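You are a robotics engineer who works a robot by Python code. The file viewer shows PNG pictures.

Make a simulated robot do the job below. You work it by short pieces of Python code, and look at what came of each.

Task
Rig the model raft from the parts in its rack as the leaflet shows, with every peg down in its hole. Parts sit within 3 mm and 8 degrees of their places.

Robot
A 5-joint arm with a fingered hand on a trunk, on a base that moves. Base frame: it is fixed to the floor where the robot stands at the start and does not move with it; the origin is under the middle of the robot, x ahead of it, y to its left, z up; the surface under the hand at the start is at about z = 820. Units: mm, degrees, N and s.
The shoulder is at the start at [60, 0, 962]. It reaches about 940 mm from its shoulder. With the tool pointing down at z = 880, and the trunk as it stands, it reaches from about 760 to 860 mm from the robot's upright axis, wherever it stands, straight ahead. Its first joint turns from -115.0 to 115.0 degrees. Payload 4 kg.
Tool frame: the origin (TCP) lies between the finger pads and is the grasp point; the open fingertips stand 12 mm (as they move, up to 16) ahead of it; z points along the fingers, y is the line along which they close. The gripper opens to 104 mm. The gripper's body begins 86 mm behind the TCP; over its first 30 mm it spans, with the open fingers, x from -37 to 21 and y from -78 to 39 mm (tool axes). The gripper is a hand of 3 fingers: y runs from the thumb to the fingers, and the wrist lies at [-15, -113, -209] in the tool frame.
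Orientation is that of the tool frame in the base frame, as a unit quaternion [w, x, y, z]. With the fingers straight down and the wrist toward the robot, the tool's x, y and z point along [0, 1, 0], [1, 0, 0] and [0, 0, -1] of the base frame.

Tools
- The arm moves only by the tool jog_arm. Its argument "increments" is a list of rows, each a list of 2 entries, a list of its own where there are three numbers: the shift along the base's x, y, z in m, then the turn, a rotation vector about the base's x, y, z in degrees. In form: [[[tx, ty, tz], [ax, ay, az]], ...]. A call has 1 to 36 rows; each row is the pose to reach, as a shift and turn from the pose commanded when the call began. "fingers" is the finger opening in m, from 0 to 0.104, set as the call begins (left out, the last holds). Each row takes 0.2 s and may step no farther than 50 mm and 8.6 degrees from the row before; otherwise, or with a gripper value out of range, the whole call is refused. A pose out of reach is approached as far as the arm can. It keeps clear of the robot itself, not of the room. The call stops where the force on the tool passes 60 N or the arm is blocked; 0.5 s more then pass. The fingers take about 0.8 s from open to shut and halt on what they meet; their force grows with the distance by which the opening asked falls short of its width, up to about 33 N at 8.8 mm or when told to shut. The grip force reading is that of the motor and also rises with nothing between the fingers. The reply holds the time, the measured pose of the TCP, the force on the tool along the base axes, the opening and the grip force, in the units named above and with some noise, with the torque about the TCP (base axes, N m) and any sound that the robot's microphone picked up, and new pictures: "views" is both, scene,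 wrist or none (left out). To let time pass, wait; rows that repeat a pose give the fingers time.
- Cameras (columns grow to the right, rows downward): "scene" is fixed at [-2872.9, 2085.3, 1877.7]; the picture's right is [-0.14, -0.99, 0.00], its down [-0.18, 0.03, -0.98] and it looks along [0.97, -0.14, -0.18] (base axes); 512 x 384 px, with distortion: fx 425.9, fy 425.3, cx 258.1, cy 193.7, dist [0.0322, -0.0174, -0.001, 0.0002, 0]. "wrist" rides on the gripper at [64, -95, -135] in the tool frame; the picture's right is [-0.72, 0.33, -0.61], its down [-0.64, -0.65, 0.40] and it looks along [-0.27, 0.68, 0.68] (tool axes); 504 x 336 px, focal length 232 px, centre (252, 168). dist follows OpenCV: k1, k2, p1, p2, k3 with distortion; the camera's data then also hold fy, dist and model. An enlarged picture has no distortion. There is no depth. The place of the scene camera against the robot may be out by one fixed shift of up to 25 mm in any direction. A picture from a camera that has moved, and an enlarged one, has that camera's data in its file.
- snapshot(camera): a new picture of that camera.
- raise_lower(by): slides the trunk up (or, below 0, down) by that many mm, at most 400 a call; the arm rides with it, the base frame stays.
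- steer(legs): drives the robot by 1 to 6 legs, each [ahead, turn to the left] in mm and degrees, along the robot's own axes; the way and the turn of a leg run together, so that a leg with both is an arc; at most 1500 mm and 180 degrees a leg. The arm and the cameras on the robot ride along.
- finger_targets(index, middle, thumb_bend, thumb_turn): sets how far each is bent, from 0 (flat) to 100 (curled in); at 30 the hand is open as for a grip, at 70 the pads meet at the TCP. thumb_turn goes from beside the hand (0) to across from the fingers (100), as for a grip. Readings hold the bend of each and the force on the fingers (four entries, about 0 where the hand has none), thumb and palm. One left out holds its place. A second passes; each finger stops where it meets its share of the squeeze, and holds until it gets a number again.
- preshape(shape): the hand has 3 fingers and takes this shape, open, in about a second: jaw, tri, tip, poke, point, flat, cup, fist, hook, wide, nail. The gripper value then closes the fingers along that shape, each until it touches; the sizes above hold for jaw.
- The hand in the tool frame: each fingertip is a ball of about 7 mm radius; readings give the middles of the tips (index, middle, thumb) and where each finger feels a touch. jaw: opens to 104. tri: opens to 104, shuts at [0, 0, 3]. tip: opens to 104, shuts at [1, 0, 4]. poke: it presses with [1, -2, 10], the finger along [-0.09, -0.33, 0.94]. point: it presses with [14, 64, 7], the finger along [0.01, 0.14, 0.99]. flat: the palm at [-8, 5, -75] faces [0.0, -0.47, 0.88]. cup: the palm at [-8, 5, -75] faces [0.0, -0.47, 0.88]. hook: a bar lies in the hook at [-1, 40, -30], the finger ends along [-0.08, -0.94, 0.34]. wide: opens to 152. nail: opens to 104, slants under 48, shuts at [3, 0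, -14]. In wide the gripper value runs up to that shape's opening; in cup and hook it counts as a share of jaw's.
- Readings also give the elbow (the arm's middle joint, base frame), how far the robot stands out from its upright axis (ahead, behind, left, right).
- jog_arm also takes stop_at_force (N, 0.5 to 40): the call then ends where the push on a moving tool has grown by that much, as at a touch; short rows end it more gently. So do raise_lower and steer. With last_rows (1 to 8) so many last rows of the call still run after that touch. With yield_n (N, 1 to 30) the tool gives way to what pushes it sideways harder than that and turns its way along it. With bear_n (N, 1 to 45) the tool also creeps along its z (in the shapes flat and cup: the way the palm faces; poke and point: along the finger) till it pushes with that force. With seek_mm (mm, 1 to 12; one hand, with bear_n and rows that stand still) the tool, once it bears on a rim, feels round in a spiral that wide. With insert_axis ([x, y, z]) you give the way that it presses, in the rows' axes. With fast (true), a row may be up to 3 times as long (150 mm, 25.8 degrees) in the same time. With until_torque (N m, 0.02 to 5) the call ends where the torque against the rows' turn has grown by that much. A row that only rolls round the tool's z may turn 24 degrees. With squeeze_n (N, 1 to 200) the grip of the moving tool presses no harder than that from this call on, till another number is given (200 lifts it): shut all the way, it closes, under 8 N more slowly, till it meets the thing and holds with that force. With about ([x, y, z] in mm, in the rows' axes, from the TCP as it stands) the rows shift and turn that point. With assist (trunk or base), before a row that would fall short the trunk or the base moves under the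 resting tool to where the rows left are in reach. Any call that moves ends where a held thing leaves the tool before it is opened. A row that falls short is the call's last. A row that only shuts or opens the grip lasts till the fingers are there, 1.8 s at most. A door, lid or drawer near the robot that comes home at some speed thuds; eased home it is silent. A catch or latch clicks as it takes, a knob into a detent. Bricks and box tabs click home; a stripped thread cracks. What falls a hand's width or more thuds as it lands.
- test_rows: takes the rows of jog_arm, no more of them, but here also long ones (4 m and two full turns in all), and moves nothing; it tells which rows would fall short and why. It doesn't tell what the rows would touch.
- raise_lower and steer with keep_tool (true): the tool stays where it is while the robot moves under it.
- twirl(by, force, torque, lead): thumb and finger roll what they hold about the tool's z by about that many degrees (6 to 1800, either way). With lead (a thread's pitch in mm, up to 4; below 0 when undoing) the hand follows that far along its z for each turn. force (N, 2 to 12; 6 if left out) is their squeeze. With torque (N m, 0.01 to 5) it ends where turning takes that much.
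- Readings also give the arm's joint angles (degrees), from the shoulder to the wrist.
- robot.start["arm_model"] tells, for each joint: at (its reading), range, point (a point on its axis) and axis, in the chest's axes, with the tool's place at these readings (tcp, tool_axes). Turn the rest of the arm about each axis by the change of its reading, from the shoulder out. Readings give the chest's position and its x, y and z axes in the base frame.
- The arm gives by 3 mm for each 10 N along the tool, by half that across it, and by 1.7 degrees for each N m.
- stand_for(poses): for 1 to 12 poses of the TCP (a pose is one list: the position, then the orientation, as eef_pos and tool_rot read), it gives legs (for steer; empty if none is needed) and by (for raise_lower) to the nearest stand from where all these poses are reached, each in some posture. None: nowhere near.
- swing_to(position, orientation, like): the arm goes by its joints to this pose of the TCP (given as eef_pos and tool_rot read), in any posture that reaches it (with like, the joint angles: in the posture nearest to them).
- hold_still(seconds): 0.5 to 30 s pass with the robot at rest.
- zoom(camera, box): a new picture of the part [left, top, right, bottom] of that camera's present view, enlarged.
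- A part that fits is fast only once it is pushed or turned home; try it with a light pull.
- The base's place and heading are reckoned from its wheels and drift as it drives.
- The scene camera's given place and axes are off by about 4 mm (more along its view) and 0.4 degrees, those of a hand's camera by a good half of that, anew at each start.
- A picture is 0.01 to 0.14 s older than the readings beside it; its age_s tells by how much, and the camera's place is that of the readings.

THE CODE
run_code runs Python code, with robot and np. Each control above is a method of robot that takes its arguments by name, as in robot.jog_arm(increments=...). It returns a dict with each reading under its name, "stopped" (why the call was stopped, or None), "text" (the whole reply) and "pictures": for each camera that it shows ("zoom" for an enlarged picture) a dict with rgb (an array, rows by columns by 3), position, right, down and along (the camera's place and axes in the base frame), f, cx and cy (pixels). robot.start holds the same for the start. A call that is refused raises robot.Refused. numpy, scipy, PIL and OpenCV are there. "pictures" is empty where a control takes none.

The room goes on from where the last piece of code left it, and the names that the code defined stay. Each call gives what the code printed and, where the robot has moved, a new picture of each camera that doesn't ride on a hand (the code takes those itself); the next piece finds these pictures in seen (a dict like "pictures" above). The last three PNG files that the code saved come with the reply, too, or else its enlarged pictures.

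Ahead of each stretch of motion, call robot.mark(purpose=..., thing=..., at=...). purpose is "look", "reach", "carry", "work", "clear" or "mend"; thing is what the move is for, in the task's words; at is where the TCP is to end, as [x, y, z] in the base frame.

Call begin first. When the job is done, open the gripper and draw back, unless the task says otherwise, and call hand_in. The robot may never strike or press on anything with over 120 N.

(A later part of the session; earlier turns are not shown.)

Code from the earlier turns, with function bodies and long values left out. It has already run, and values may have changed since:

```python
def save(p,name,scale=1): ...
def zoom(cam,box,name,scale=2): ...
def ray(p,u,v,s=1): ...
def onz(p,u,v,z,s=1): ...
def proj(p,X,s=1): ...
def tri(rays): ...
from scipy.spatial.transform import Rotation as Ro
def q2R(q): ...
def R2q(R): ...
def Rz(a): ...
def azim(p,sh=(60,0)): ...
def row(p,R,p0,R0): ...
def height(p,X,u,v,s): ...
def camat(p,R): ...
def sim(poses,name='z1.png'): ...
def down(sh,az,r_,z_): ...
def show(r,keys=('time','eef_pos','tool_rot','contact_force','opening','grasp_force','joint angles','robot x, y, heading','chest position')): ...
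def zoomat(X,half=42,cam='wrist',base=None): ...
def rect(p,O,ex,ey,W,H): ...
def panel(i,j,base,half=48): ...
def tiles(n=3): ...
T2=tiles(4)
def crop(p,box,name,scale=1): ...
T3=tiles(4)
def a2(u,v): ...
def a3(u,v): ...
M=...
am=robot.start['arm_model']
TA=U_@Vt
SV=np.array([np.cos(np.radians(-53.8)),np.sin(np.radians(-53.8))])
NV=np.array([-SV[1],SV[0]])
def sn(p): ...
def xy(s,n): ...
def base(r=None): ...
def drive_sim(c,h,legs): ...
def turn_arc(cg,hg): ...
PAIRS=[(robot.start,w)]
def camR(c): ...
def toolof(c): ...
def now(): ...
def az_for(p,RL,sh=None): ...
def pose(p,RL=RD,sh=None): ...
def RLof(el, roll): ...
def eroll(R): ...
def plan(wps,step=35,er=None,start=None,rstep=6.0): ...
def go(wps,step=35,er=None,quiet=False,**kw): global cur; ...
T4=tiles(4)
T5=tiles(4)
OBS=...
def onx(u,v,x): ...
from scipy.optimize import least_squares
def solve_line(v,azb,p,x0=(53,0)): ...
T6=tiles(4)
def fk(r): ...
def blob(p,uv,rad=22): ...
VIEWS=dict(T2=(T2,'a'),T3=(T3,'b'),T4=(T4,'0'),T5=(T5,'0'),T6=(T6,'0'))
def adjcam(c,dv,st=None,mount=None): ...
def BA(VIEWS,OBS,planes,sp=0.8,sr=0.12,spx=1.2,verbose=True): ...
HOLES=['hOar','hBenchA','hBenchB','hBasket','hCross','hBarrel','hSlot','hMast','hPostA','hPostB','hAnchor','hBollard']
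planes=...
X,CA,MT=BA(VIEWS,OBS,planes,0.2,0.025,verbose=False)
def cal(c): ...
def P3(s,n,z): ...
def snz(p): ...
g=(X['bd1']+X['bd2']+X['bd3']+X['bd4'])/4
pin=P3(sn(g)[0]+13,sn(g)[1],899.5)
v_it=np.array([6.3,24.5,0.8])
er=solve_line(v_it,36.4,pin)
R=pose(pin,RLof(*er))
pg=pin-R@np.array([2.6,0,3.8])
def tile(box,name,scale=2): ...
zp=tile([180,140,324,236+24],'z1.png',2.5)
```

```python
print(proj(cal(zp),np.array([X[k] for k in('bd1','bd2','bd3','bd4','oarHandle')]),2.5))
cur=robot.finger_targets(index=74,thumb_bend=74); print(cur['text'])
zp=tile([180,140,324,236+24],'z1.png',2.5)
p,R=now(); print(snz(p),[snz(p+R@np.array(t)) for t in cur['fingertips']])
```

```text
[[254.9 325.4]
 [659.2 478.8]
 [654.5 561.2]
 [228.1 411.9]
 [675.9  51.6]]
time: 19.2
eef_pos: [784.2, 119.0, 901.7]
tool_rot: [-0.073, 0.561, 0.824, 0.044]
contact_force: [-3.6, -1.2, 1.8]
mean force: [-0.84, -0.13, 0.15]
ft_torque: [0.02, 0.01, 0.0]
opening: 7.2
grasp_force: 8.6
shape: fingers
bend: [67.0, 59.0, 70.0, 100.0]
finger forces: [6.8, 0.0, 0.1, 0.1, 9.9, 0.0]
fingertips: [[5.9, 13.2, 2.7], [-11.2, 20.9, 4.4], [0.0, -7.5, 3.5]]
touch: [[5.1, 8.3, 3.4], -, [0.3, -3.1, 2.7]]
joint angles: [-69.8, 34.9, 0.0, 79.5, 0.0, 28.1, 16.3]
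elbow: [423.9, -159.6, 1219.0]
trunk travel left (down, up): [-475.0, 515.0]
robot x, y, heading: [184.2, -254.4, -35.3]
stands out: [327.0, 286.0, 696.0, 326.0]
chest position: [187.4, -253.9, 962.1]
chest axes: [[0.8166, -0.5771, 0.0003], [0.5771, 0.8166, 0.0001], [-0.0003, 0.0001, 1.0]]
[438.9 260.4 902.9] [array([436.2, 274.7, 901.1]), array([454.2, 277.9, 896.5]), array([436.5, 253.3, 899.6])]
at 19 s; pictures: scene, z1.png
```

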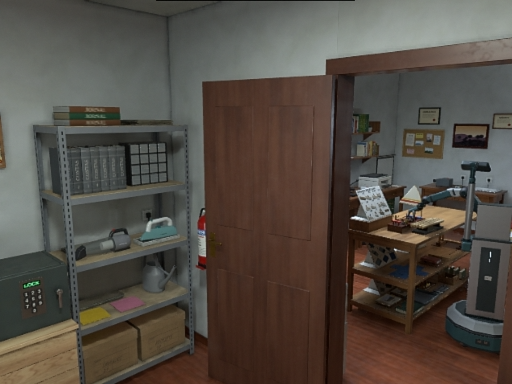

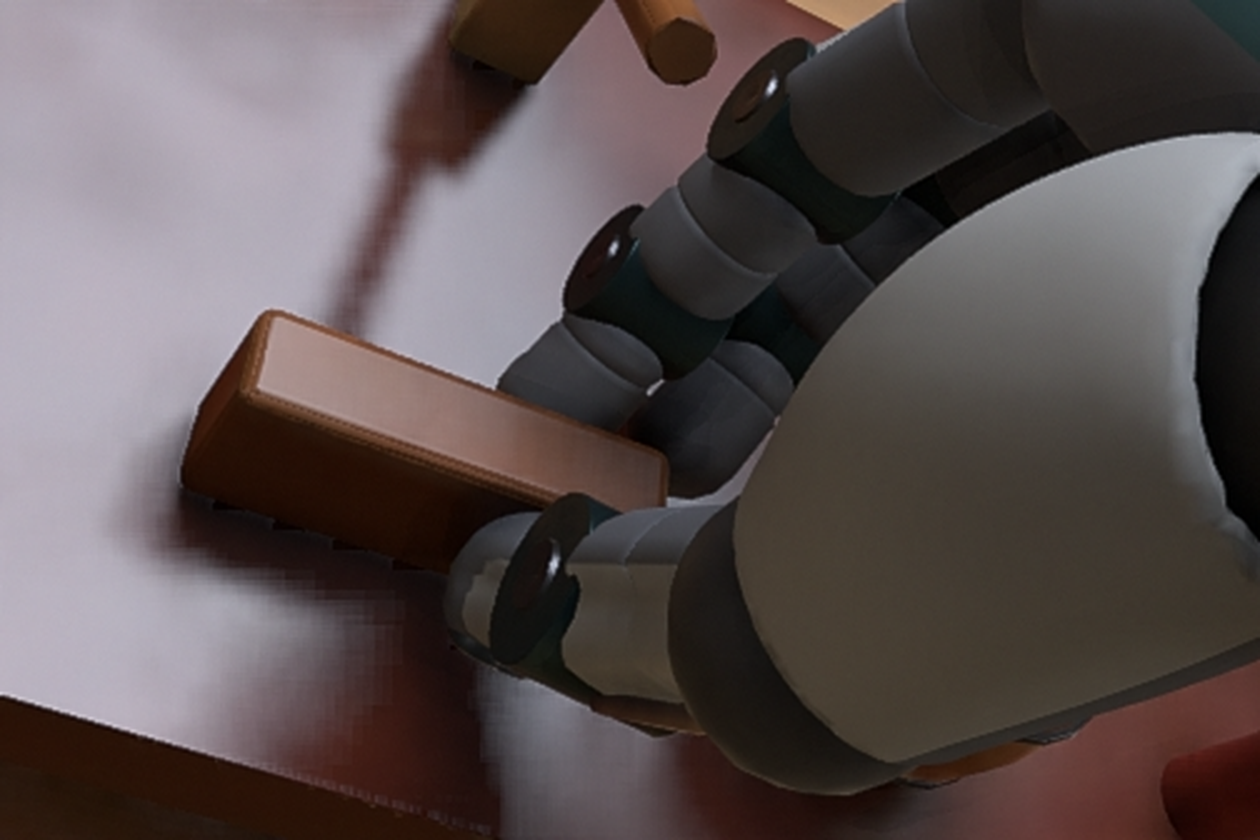

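```python
def D(s,n,z): return np.r_[s*SV+n*NV,z]
def rel(ds,quiet=False,**kw):
    # ds: list of shifts from the present pose; the hand keeps its pitch and roll and turns with the arm
    global cur
    p,R=now(); az,el,ro=eroll(R); RL=RLof(el,ro); a0=az_for(p,RL)
    rows=[[[float(x)/1000 for x in d],[0.,0.,float(az_for(p+np.array(d),RL)-a0)]] for d in ds]
    cur=robot.jog_arm(increments=rows,**kw)
    c=robot.snapshot(camera='wrist')['pictures']['wrist']; PAIRS.append((cur,c)); p2,R2=toolof(c)
    if not quiet:
        show(cur,('time','contact_force','mean force','opening','grasp_force','finger forces')); print('   tool snz',snz(p2),'moved',snz(p2)-snz(p),'az/el/roll',np.round(eroll(R2),2).tolist())
        for k in cur:
            if 'sound' in k or 'hear' in k or 'seek' in k or 'felt' in k: print(k,cur[k])
    return cur
robot.mark(purpose='carry',thing='centreboard',at=[724,-42,926])
rel([D(0,-1.2,3),D(0,-1.5,10),D(0,-1.5,20),D(0,-1.5,32),D(0,-1.5,45),D(0,-1.5,58),D(0,-1.5,72),D(0,-2,85),D(0,-3,93)])
print(cur['fingertips'],cur['touch'])
zb=tile([150,170,294,266+24],'z1.png',2.5)
zs=zoom('scene',[390,195,440,232],'z2.png',2.5)
```

```text
stopped: None | time=21.3 contact_force=[-0.6, 0.0, -0.2] opening=7.2 grasp_force=7.9 finger forces=[8.0, 0.0, 0.0, 0.0, 8.1, 0.1]
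   tool snz [439.8 258.5 996.7] moved [ 0.9 -1.9 93.8] az/el/roll [34.24, 52.31, 16.03]
[[7.7, 14.3, 3.5], [-11.2, 20.9, 4.4], [-3.7, -6.0, 2.5]] [[3.4, 9.8, 3.1], None, [0.1, -1.2, 3.1]]
at 21 s; pictures: scene, z1.png, z2.png
```

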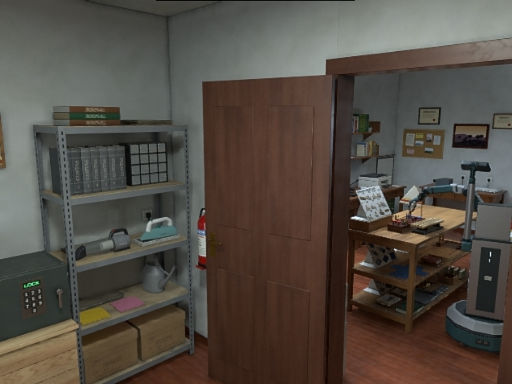

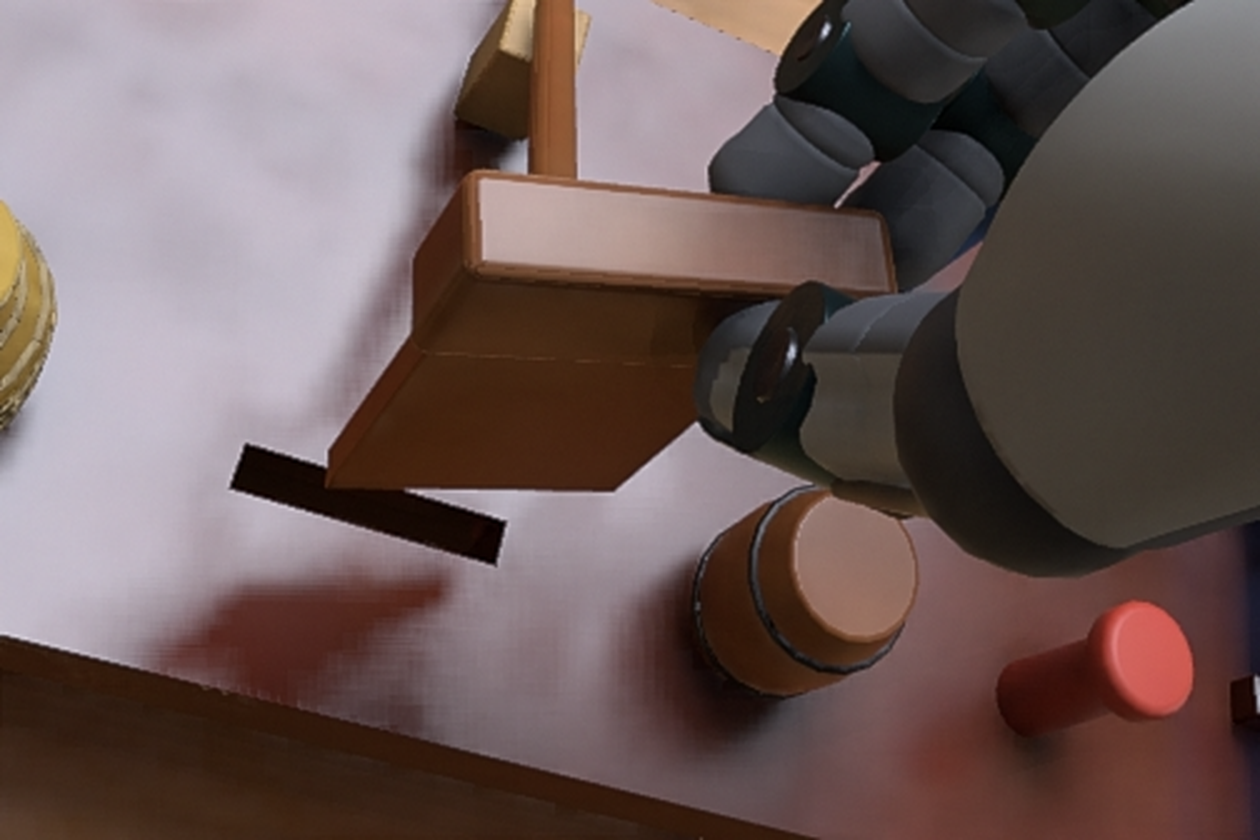

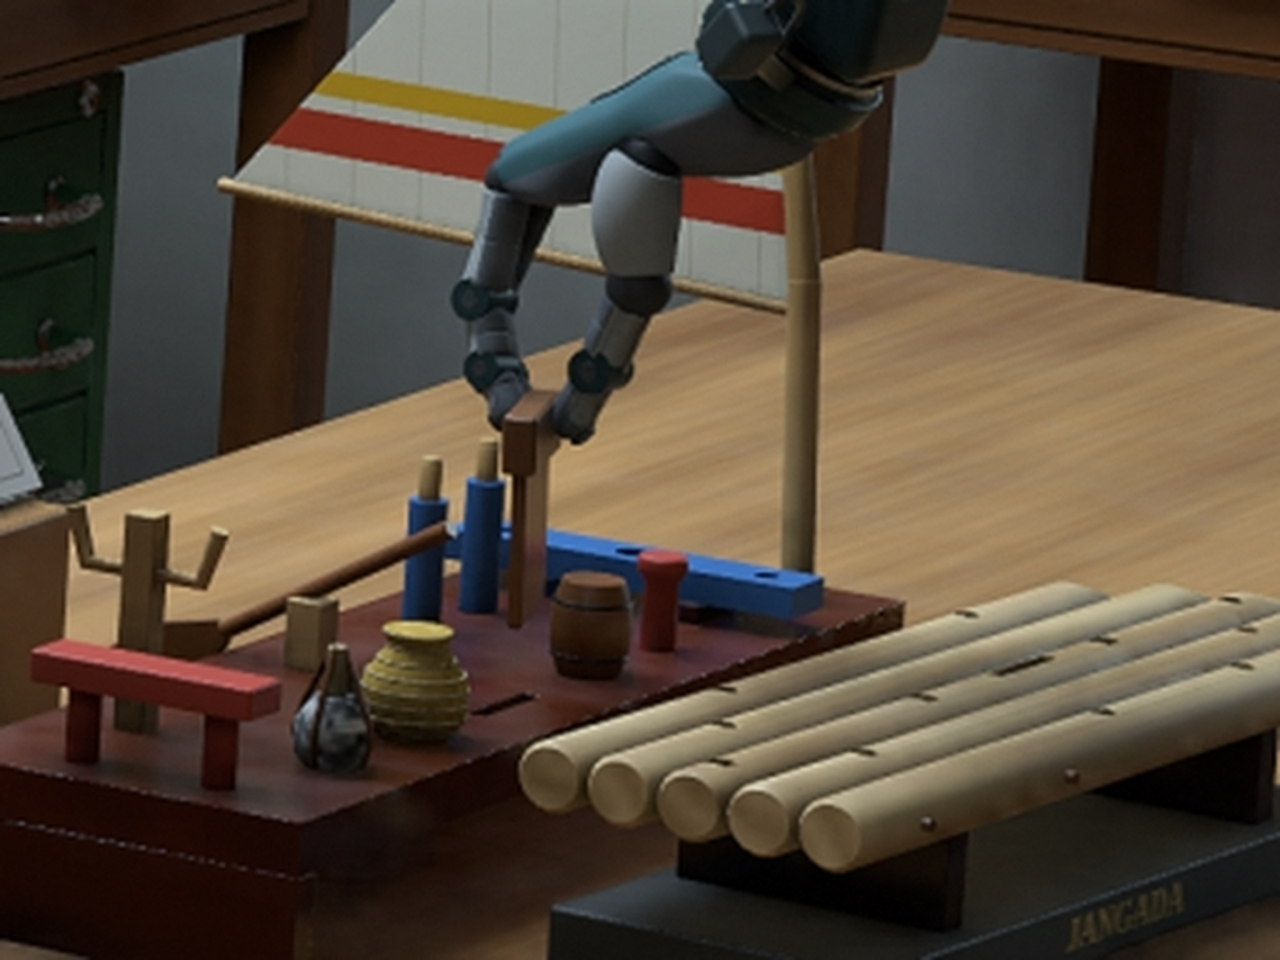

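```python
zb=robot.zoom(camera='wrist',box=[180,180,276,244+20])['pictures']['zoom']; save(zb,'z1.png',3); print(zb['rgb'].shape,zb['f'],zb['cx'],zb['cy'])
zb0=robot.zoom(camera='wrist',box=[150,170,294,290])['pictures']['zoom']; cb=cal(zb0)
print('rack slot',[snz(onz(cb,*uv,886.8,2.5)) for uv in ((245,443),(507,521),(497,566),(230,488))])
for uv in ((470,170),(884,211),(470,272)): print(snz(onz(cb,*uv,908.3+93.8,2.5)))
```

```text
(336, 504, 3) 930.0 348.0 -48.0
rack slot [array([402.7, 266. , 886.8]), array([445. , 266.1, 886.8]), array([445.2, 259. , 886.8]), array([402.9, 259. , 886.8])]
[ 402.1  257.  1002.1]
[ 447.   270.2 1002.1]
[ 404.9  246.9 1002.1]
at 21 s; pictures: z1.png
```

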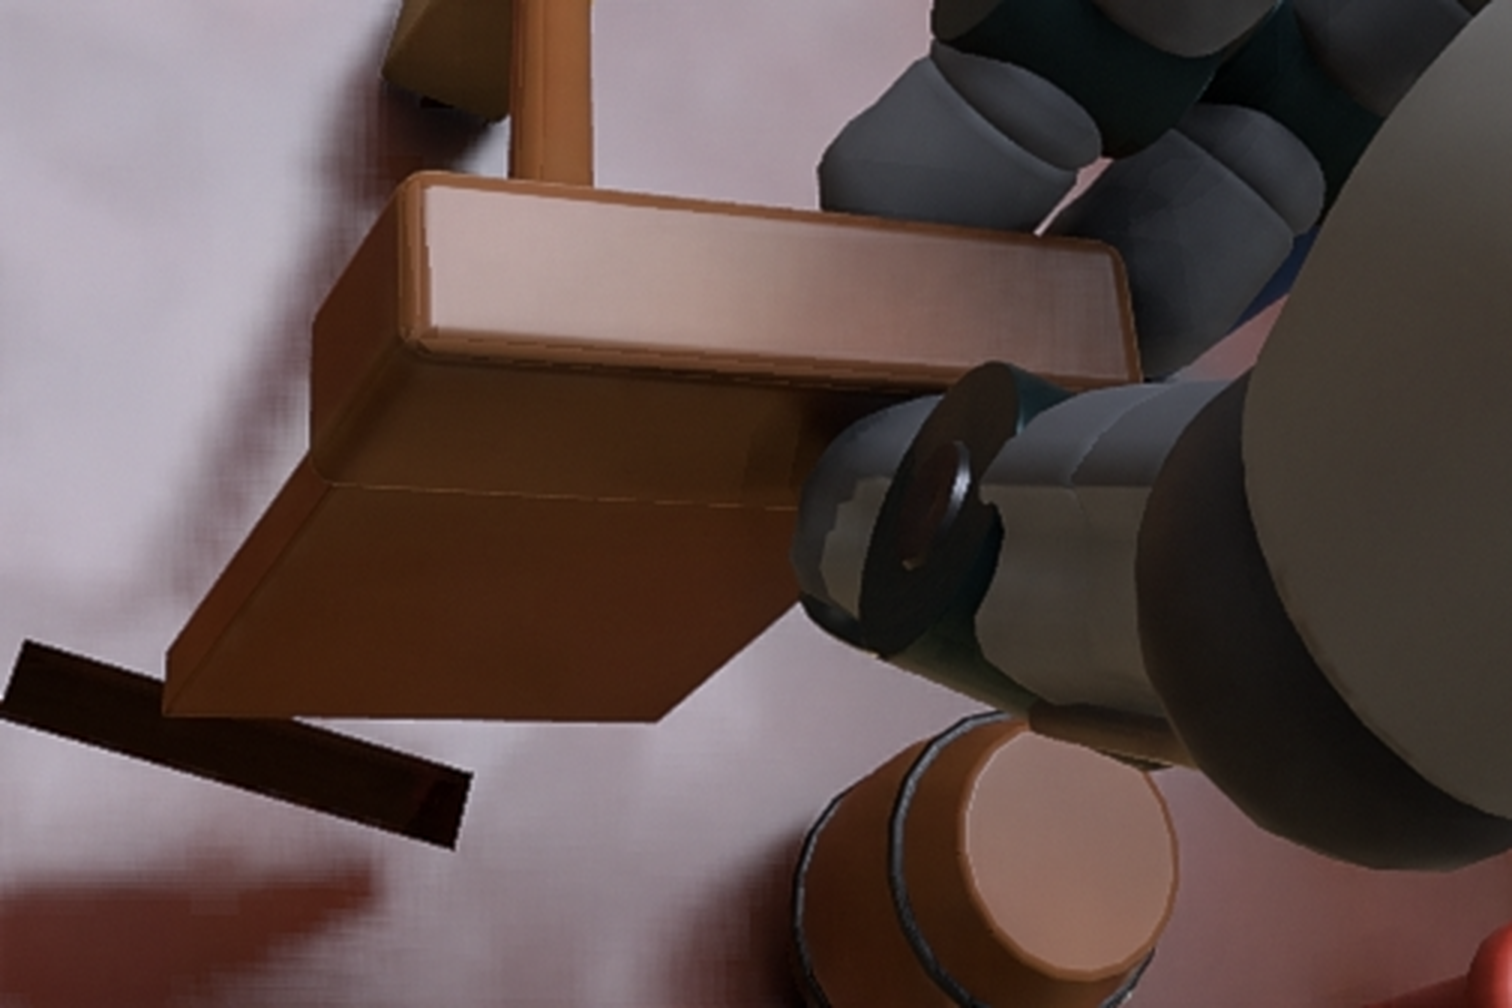

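```python
cb=cal(zb); QT=Rz(-53.8)
def dline(a,b,q):
    d=(b-a)/np.linalg.norm(b-a); return d[0]*(q[1]-a[1])-d[1]*(q[0]-a[0])
def board_model(x):
    o=P3(*x[:3]); Rb=QT@Ro.from_euler('ZYX',x[3:6],degrees=True).as_matrix(); L,T,H,Lb,tb,Hb=x[6:12]
    return o,Rb,lambda a,b,c:o+Rb@np.array([a,b,c])
def fb(x):
    o,Rb,Pt=board_model(x); L,T,H,Lb,tb,Hb=x[6:12]; pr=lambda *a:proj(cb,Pt(*a),3); r=[]
    for a,uv,sg in (((-L/2,T/2,0),(409,170),5),((L/2,T/2,0),(1124,240),5),((-L/2,-T/2,0),(412,348),5),((-L/2,-T/2,-H),(310,480),6),((-L/2,T/2,-H),(313,318),6),
                 ((-Lb/2,-tb/2,-Hb),(163,716),1.5),((Lb/2,-tb/2,-Hb),(658,722),1.5),((-Lb/2,tb/2,-Hb),(167,652),2)): r+=list((pr(*a)-uv)/sg)
    r+=[dline(pr(-Lb/2,-tb/2,-Hb),pr(-Lb/2,-tb/2,-H),(331,484))/2,dline(pr(Lb/2,-tb/2,-Hb),pr(Lb/2,-tb/2,-H),(800,603))/2,dline(pr(-Lb/2,tb/2,-Hb),pr(-Lb/2,tb/2,-H),(309,455))/2,
        dline(pr(-L/2,-T/2,-H),pr(L/2,-T/2,-H),(795,510))/4]
    r+=[(L-46.8)/0.4,(x[2]-1002.1)/1.0,(H-21.5)/1,(Hb-76.5)/2]
    return np.array(r)
X_=np.r_[xy(424,259),0]; print('blade bottom from scene', 1002.1-(628-417)/2.5*np.linalg.norm(P3(405,250,960)-zs['position'])/zs['f']/0.97)
s=least_squares(fb,[425,259,1002,16,0,0,46.5,10.3,21.5,39,4,75]); print(np.round(s.x,2).tolist(),s.cost,np.round(s.fun,1))
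print('sd',np.round(np.sqrt(np.diag(np.linalg.inv(s.jac.T@s.jac))),2).tolist())
```

```text
blade bottom from scene 918.8727915777184
[426.2, 258.72, 1001.79, 15.16, -1.98, -1.01, 46.63, 10.83, 21.04, 39.74, 4.72, 77.38] 3.324092291663605 [ 0.1 -0.3  0.3  0.4 -0.4 -0.4 -0.   0.7  0.  -0.1  0.2 -0.6  0.3  0.2 -0.4  0.7 -1.3  0.4  1.2  0.1 -0.4 -0.3 -0.5  0.4]
sd [0.3, 0.5, 0.84, 0.2, 0.32, 0.38, 0.31, 0.28, 0.55, 0.3, 0.16, 1.49]
at 21 s; pictures: none, as the robot has not moved
```

```python
def nowc():
    c=robot.snapshot(camera='wrist')['pictures']['wrist']; return toolof(c)
p,R=now(); o,Rb,Pt=board_model(s.x); BD=s.x.copy()
held=dict(p=R.T@(Pt(0,0,-BD[11])-p),R=R.T@Rb)   # blade's bottom middle in the tool frame
d=X['hMast']-X['hOar']; RANG=np.degrees(np.arctan2(d[1],d[0])); print('raft',RANG)
d=X['slot2']+X['slot3']-X['slot1']-X['slot4']; print(np.degrees(np.arctan2(d[1],d[0])))
def place_pose(held,target,ang):
    R=Rz(ang)@held['R'].T; return np.array(target)-R@held['p'],R
pt,Rt=place_pose(held,X['hSlot'],RANG); az,el,ro=eroll(Rt); print(snz(pt),az,el,ro)
def az_need(pt,Rt,sh): 
    az,el,ro=eroll(Rt); return az_for(pt,RLof(el,ro),sh)-az
def sh_after(legs):
    c,h=drive_sim(*base()[:2],legs); return c+60*np.array([np.cos(np.radians(h)),np.sin(np.radians(h))]),c,h
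from scipy.optimize import brentq
for t in (0,-8,-12,-15):
    dd=brentq(lambda d:az_need(pt,Rt,sh_after([[d,t]])[0]),-400,400); sh,c,h=sh_after([[dd,t]])
    c0,h0,_=base(); hand=np.r_[c,0]+Rz(h-h0)@(p-np.r_[c0[:2],0])
    print(t,dd,sn(sh),sn(c),h,'hand ends',snz(hand))
```

```text
raft -57.10680453008353
-56.96556999645663
[530.7 111.3 981.8] 18.59088292304568 51.86476886820737 19.577649934642466
0 -63.93420043506106 [ 382.5 -441.8] [ 325.6 -460.9] -35.253938718898006 hand ends [379.2 238.2 996.7]
-8 -66.2908833260992 [ 381.1 -446.2] [ 322.1 -457.2] -43.253938718898006 hand ends [472.5 227.6 996.7]
-12 -67.11129591146569 [ 380.5 -448.3] [ 320.9 -455.1] -47.253938718898006 hand ends [518.6 217.5 996.7]
-15 -67.57914162999666 [ 380.  -449.8] [ 320.1 -453.5] -50.253938718898006 hand ends [552.8 207.9 996.7]
at 21 s; pictures: none, as the robot has not moved
```

```python
robot.mark(purpose='carry',thing='centreboard',at=[float(x) for x in pt-np.array([0,0,56])])
cur=robot.steer(legs=[[-67,-12]]); show(cur); print(sn(base()[2]),az_need(pt,Rt,base()[2]))
az,el,ro=eroll(Rt)
go([pt+np.array([0,0,12])],er=(el,ro),step=28)
print(cur['fingertips'])
T7=tiles(4); crop(T7,(0,300,1400,1344),'z1.png')
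zb=robot.zoom(camera='wrist',box=[168,190,264,274])['pictures']['zoom']; save(zb,'z2.png',3)
```

```text
stopped: None | time=22.7 eef_pos=[796.5, 27.2, 994.3] tool_rot=[-0.069, 0.645, 0.759, 0.052] contact_force=[-0.9, 0.2, 0.1] opening=7.1 grasp_force=7.9 joint angles=[-69.8, 30.6, 0.0, 71.2, 0.0, 40.5, 16.3] robot x, y, heading=[137.6, -209.0, -47.4] chest position=[135.8, -210.2, 963.1]
[ 380.  -449.9] 0.006255328326343346
stopped: None | time=24.2 eef_pos=[716.7, -43.4, 994.0] contact_force=[0.0, -0.9, -0.5] opening=7.1 grasp_force=8.0 finger forces=[8.0, 0.0, 0.1, 0.0, 8.0, 0.1]
   tool [718.4 -45.  995.1] err [ 0.2 -0.5  1.3] az/el/roll [18.59, 51.92, 19.36] rows 6
[[7.7, 14.3, 3.5], [-11.2, 20.9, 4.4], [-3.7, -6.0, 2.5]]
at 24 s; pictures: scene, z1.png, z2.png
```

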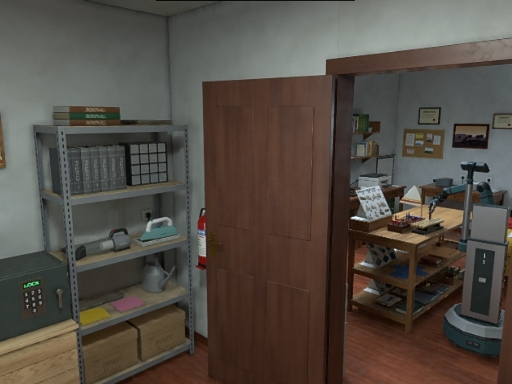

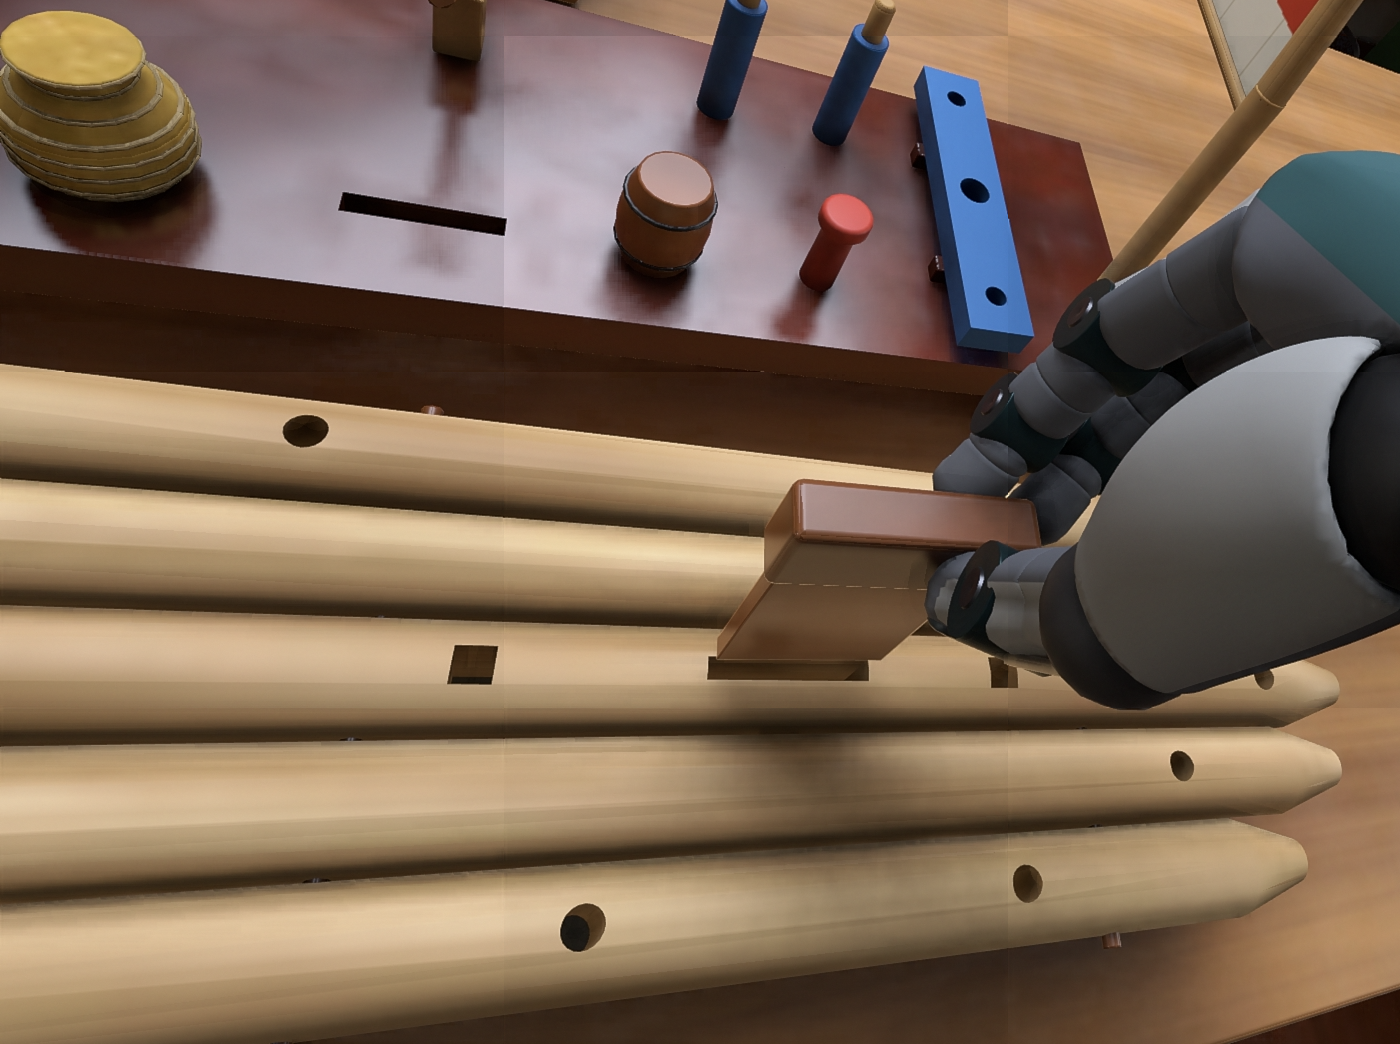

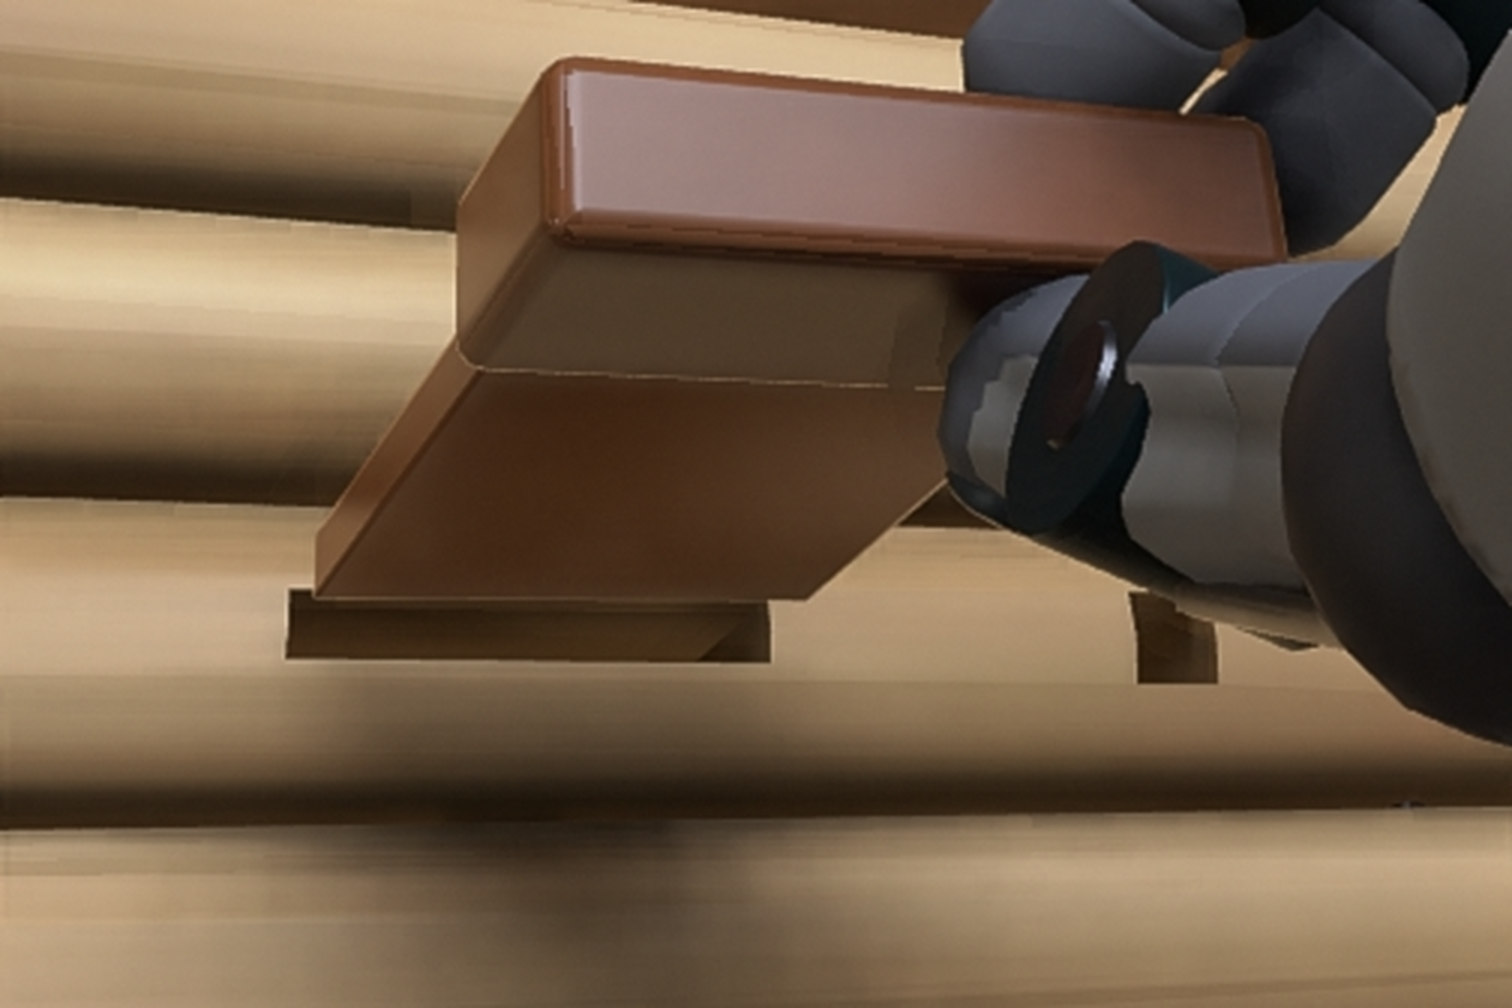

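```python
ST=np.zeros(4); OC=np.array([700,50,0.])
def m2o(P,st=None):
    st=ST if st is None else st
    return (np.array(P)-OC)@Rz(st[2]).T+OC+np.array([st[0],st[1],st[3]])
def o2m(P,st=None):
    st=ST if st is None else st
    return (np.array(P)-OC-np.array([st[0],st[1],st[3]]))@Rz(st[2])+OC
def locate(sets,setit=True):
    global ST
    def f(x):
        r=[]
        for c,ob,sc in sets: r+=list(((proj(cal(c),m2o(np.array([X[k] for k in ob]),x),sc)-np.array(list(ob.values())))/sc*930/c['f']).ravel())
        return np.r_[r,x[3]/0.5]
    s=least_squares(f,ST,loss='soft_l1'); ks=[k for c,ob,sc in sets for k in ob]
    print('stand',np.round(s.x,2).tolist(),{k:np.round(e,1).tolist() for k,e in zip(ks,s.fun[:-1].reshape(-1,2))})
    if setit: ST=s.x
    return s.x
OBS['T7']={k:a3(*v) for k,v in dict(hBasket=(305.5,430.5),hCross=(472.5,664.5),hBarrel=(582.5,927),hPostB=(1027.5,883.5),hAnchor=(1182,765.5),basketTop=(72,48),barrelTop=(675,178),bollardTop=(846,214),blueF=(956.5,98.5),blueM=(975,190),blueN=(996,296),blueC4=(925,67),blueC3=(977,80),blueC1=(1033,335),blueC2=(971,329),rackFR=(1080,143)).items()}
locate([(T7,OBS['T7'],1),(zb,dict(slot1=(290,589),slot3=(770,662),slot4=(286,659)),3)])
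p,R=now(); bb=p+R@held['p']; cb=cal(zb); zd=m2o(X['hSlot'])[2]
print('blade bottom',snz(bb),'slot',snz(m2o(X['hSlot'])))
def raft(P): return Rz(-RANG)@(o2m(P)-X['hSlot'])
print('slot',[raft(onz(cb,*uv,zd,3)) for uv in ((290,589),(286,659),(770,662))])
for dz in (-1.5,0,1.5): print('blade',[raft(onz(cb,*uv,bb[2]+dz,3)) for uv in ((316,537),(313,597),(806,600))])
```

```text
stand [0.04, -1.79, -0.13, 0.07] {'hBasket': [0.4, 0.4], 'hCross': [-0.4, -0.0], 'hBarrel': [-0.6, 0.3], 'hPostB': [-0.3, 0.4], 'hAnchor': [-0.3, 0.3], 'basketTop': [0.7, 3.0], 'barrelTop': [-2.3, 4.1], 'bollardTop': [0.4, 1.6], 'blueF': [0.9, -1.0], 'blueM': [0.5, -1.0], 'blueN': [0.2, -1.3], 'blueC4': [0.6, -1.0], 'blueC3': [1.3, -0.6], 'blueC1': [0.2, 0.0], 'blueC2': [-2.1, -1.8], 'rackFR': [-0.6, -0.7], 'slot1': [0.1, 0.8], 'slot3': [1.0, -0.8], 'slot4': [-0.7, -1.0]}
blade bottom [518.7 115.4 923.3] slot [519.4 114.5 910.1]
slot [array([-19.4,   2.8,   0. ]), array([-19.4,  -2.7,   0. ]), array([21. , -2.5,  0. ])]
blade [array([-20. ,   3.3,  11.7]), array([-20. ,  -1.3,  11.7]), array([20. , -0.7, 11.7])]
blade [array([-20.3,   2.8,  13.2]), array([-20.3,  -1.8,  13.2]), array([19.4, -1.2, 13.2])]
blade [array([-20.6,   2.4,  14.7]), array([-20.6,  -2.2,  14.7]), array([18.8, -1.6, 14.7])]
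at 24 s; pictures: none, as the robot has not moved
```

```python
def DR(a,b,z): return Rz(RANG+ST[2])@np.array([a,b,z],float)
rel([DR(1.2,-0.7,-5),DR(1.2,-0.7,-10.7)])
zb=robot.zoom(camera='wrist',box=[168,208,240,256])['pictures']['zoom']; save(zb,'z2.png',3)
p,R=now(); bb=p+R@held['p']; print(raft(bb))
```

```text
stopped: None | time=25.0 contact_force=[0.2, -0.3, -0.2] opening=7.1 grasp_force=7.9 finger forces=[7.9, 0.0, 0.0, 0.0, 8.1, 0.0]
   tool snz [533.6 109.9 983.8] moved [  2.5  -1.2 -11.3] az/el/roll [18.36, 51.96, 19.47]
[ 1.6 -0.2  1.9]
at 25 s; pictures: scene, z2.png
```

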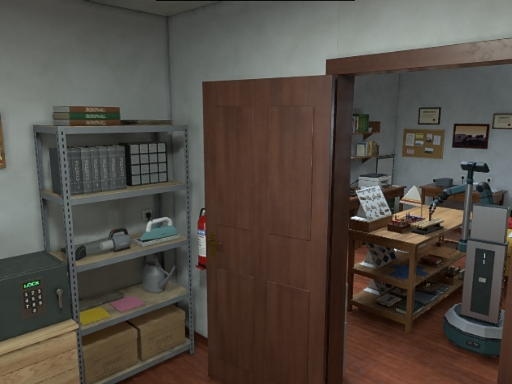

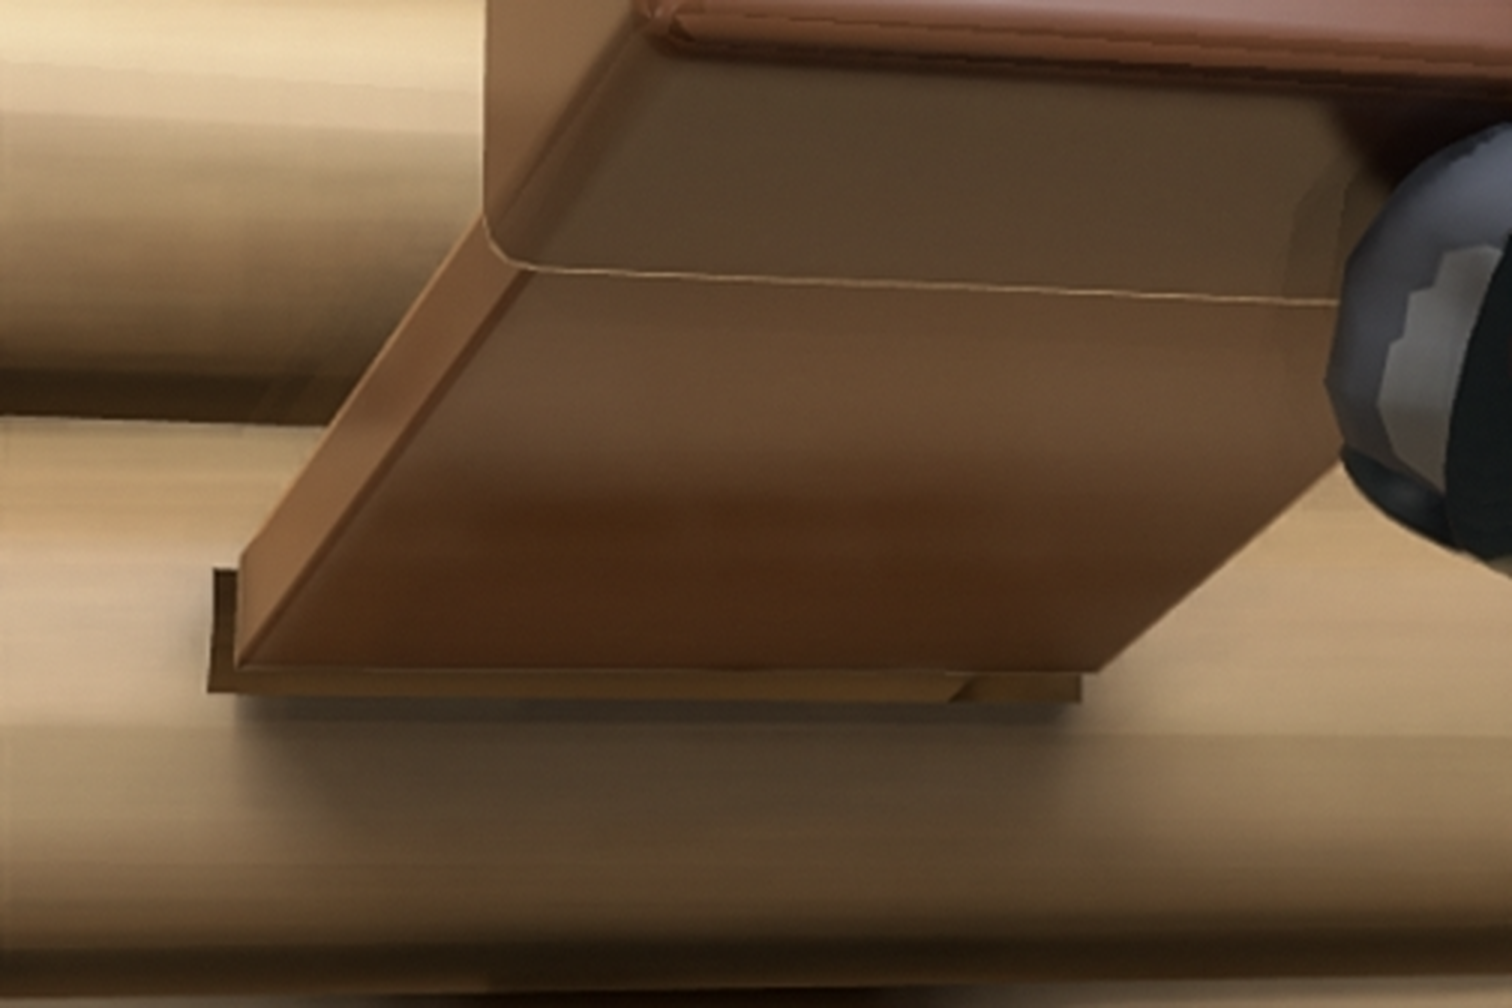

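```python
cb=cal(zb)
print('slot',[raft(onz(cb,*uv,zd,3)) for uv in ((213,568),(207,692),(1082,702))])
for dz in (-1,0,1): print('blade',[raft(onz(cb,*uv,bb[2]+dz,3)) for uv in ((241,555),(236,667),(1100,672))])
```

```text
slot [array([-18.4,   2.2,   0. ]), array([-18.4,  -3.3,   0. ]), array([21.9, -3.2,  0. ])]
blade [array([-17.4,   2.5,   0.9]), array([-17.4,  -2.4,   0.9]), array([22.5, -2.1,  0.9])]
blade [array([-17.6,   2.2,   1.9]), array([-17.6,  -2.7,   1.9]), array([22.1, -2.4,  1.9])]
blade [array([-17.8,   1.9,   2.9]), array([-17.8,  -3. ,   2.9]), array([21.7, -2.7,  2.9])]
at 25 s; pictures: none, as the robot has not moved
```

```python
rel([DR(-0.5,-0.4,0),DR(-0.5,-0.4,-2),DR(-0.5,-0.4,-4),DR(-0.5,-0.4,-7),DR(-0.5,-0.4,-11),DR(-0.5,-0.4,-16)],stop_at_force=3)
zb=robot.zoom(camera='wrist',box=[168,190,264,254])['pictures']['zoom']; save(zb,'z2.png',3); print(cur['fingertips'])
```

```text
stopped: None | time=26.5 contact_force=[-0.8, 0.0, 0.7] opening=7.1 grasp_force=8.2 finger forces=[8.0, 0.1, 0.0, 0.0, 8.1, 0.0]
   tool snz [531.3 110.1 967.3] moved [ -2.4   0.2 -16.5] az/el/roll [18.46, 52.06, 19.58]
[[7.7, 14.3, 3.5], [-11.2, 20.9, 4.4], [-3.7, -6.0, 2.5]]
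at 27 s; pictures: scene, z2.png
```

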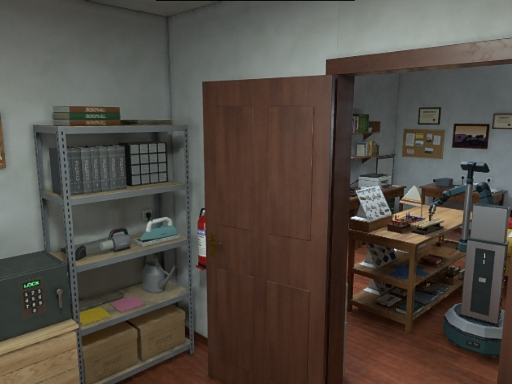

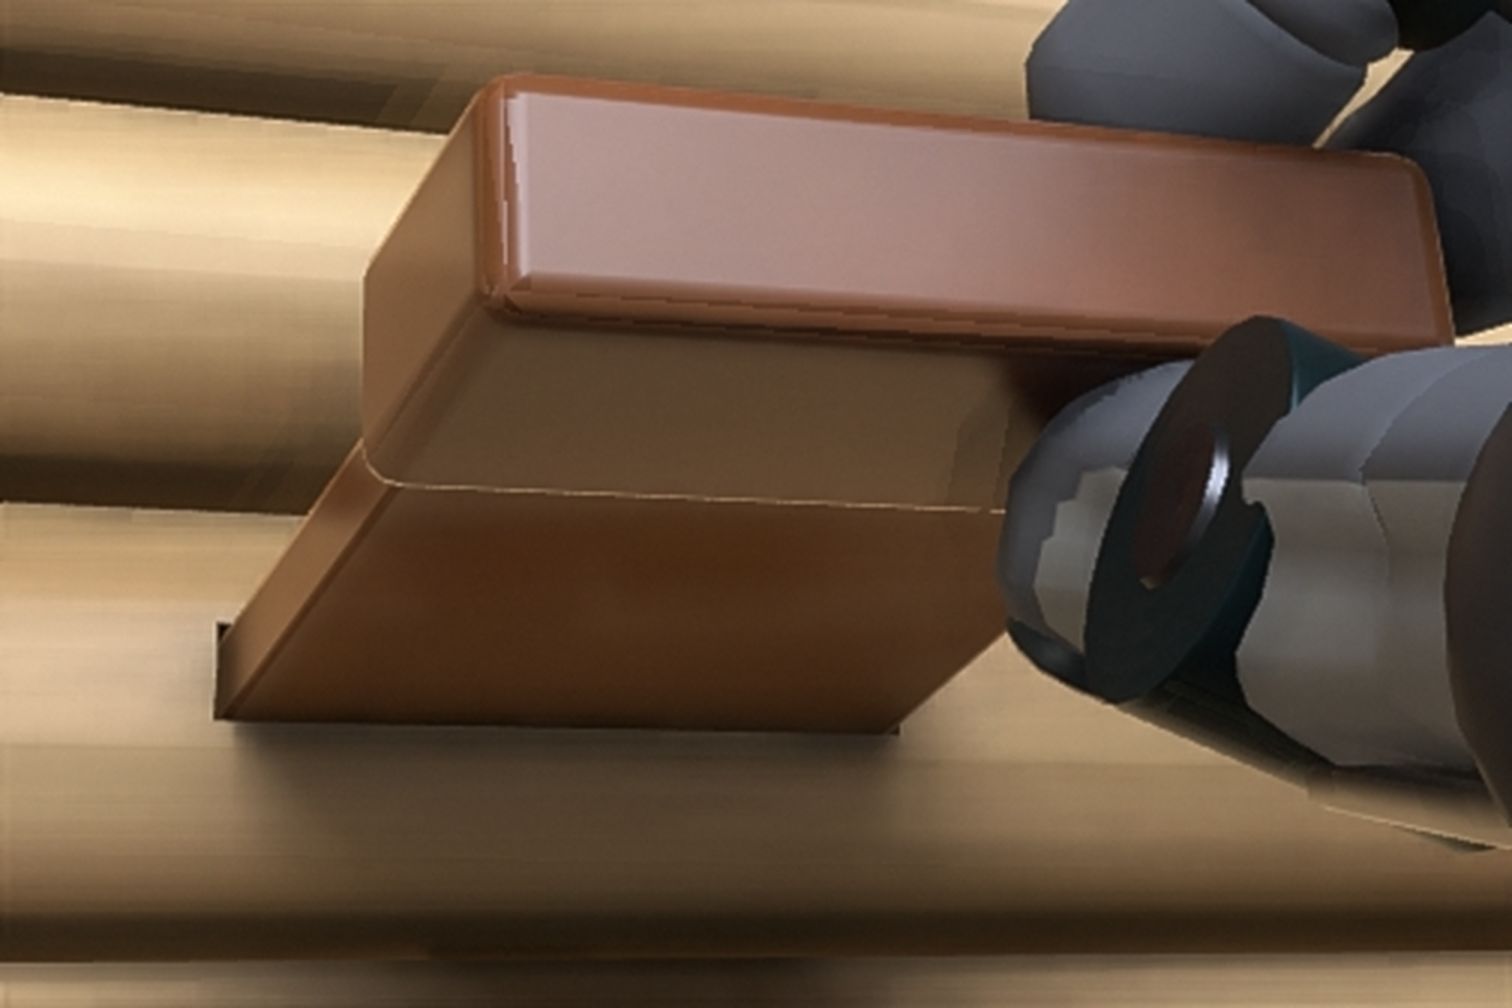

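```python
rel([DR(0,0,-z_) for z_ in (5,10,15,20,25,30,34,38,41,43,45)],stop_at_force=4)
p,R=now(); print(raft(p+R@held['p']))
zb=robot.zoom(camera='wrist',box=[168,180,288,260])['pictures']['zoom']; save(zb,'z2.png',3); print(cur['fingertips'])
```

```text
stopped: stopped in row 11: the force on the tool changed by as much as was asked; the commanded pose now lies on the row's line, as far along as the tool got | time=29.5 contact_force=[-0.6, -0.8, 1.7] opening=6.9 grasp_force=8.7 finger forces=[8.4, 0.1, 0.1, 0.0, 9.1, 0.0]
   tool snz [531.4 109.7 926.6] moved [  0.2  -0.4 -40.7] az/el/roll [18.38, 51.92, 19.44]
[ -0.5  -0.5 -55.3]
[[7.7, 14.3, 3.5], [-11.2, 20.9, 4.4], [-3.7, -6.0, 2.5]]
at 29 s; pictures: scene, z2.png
```

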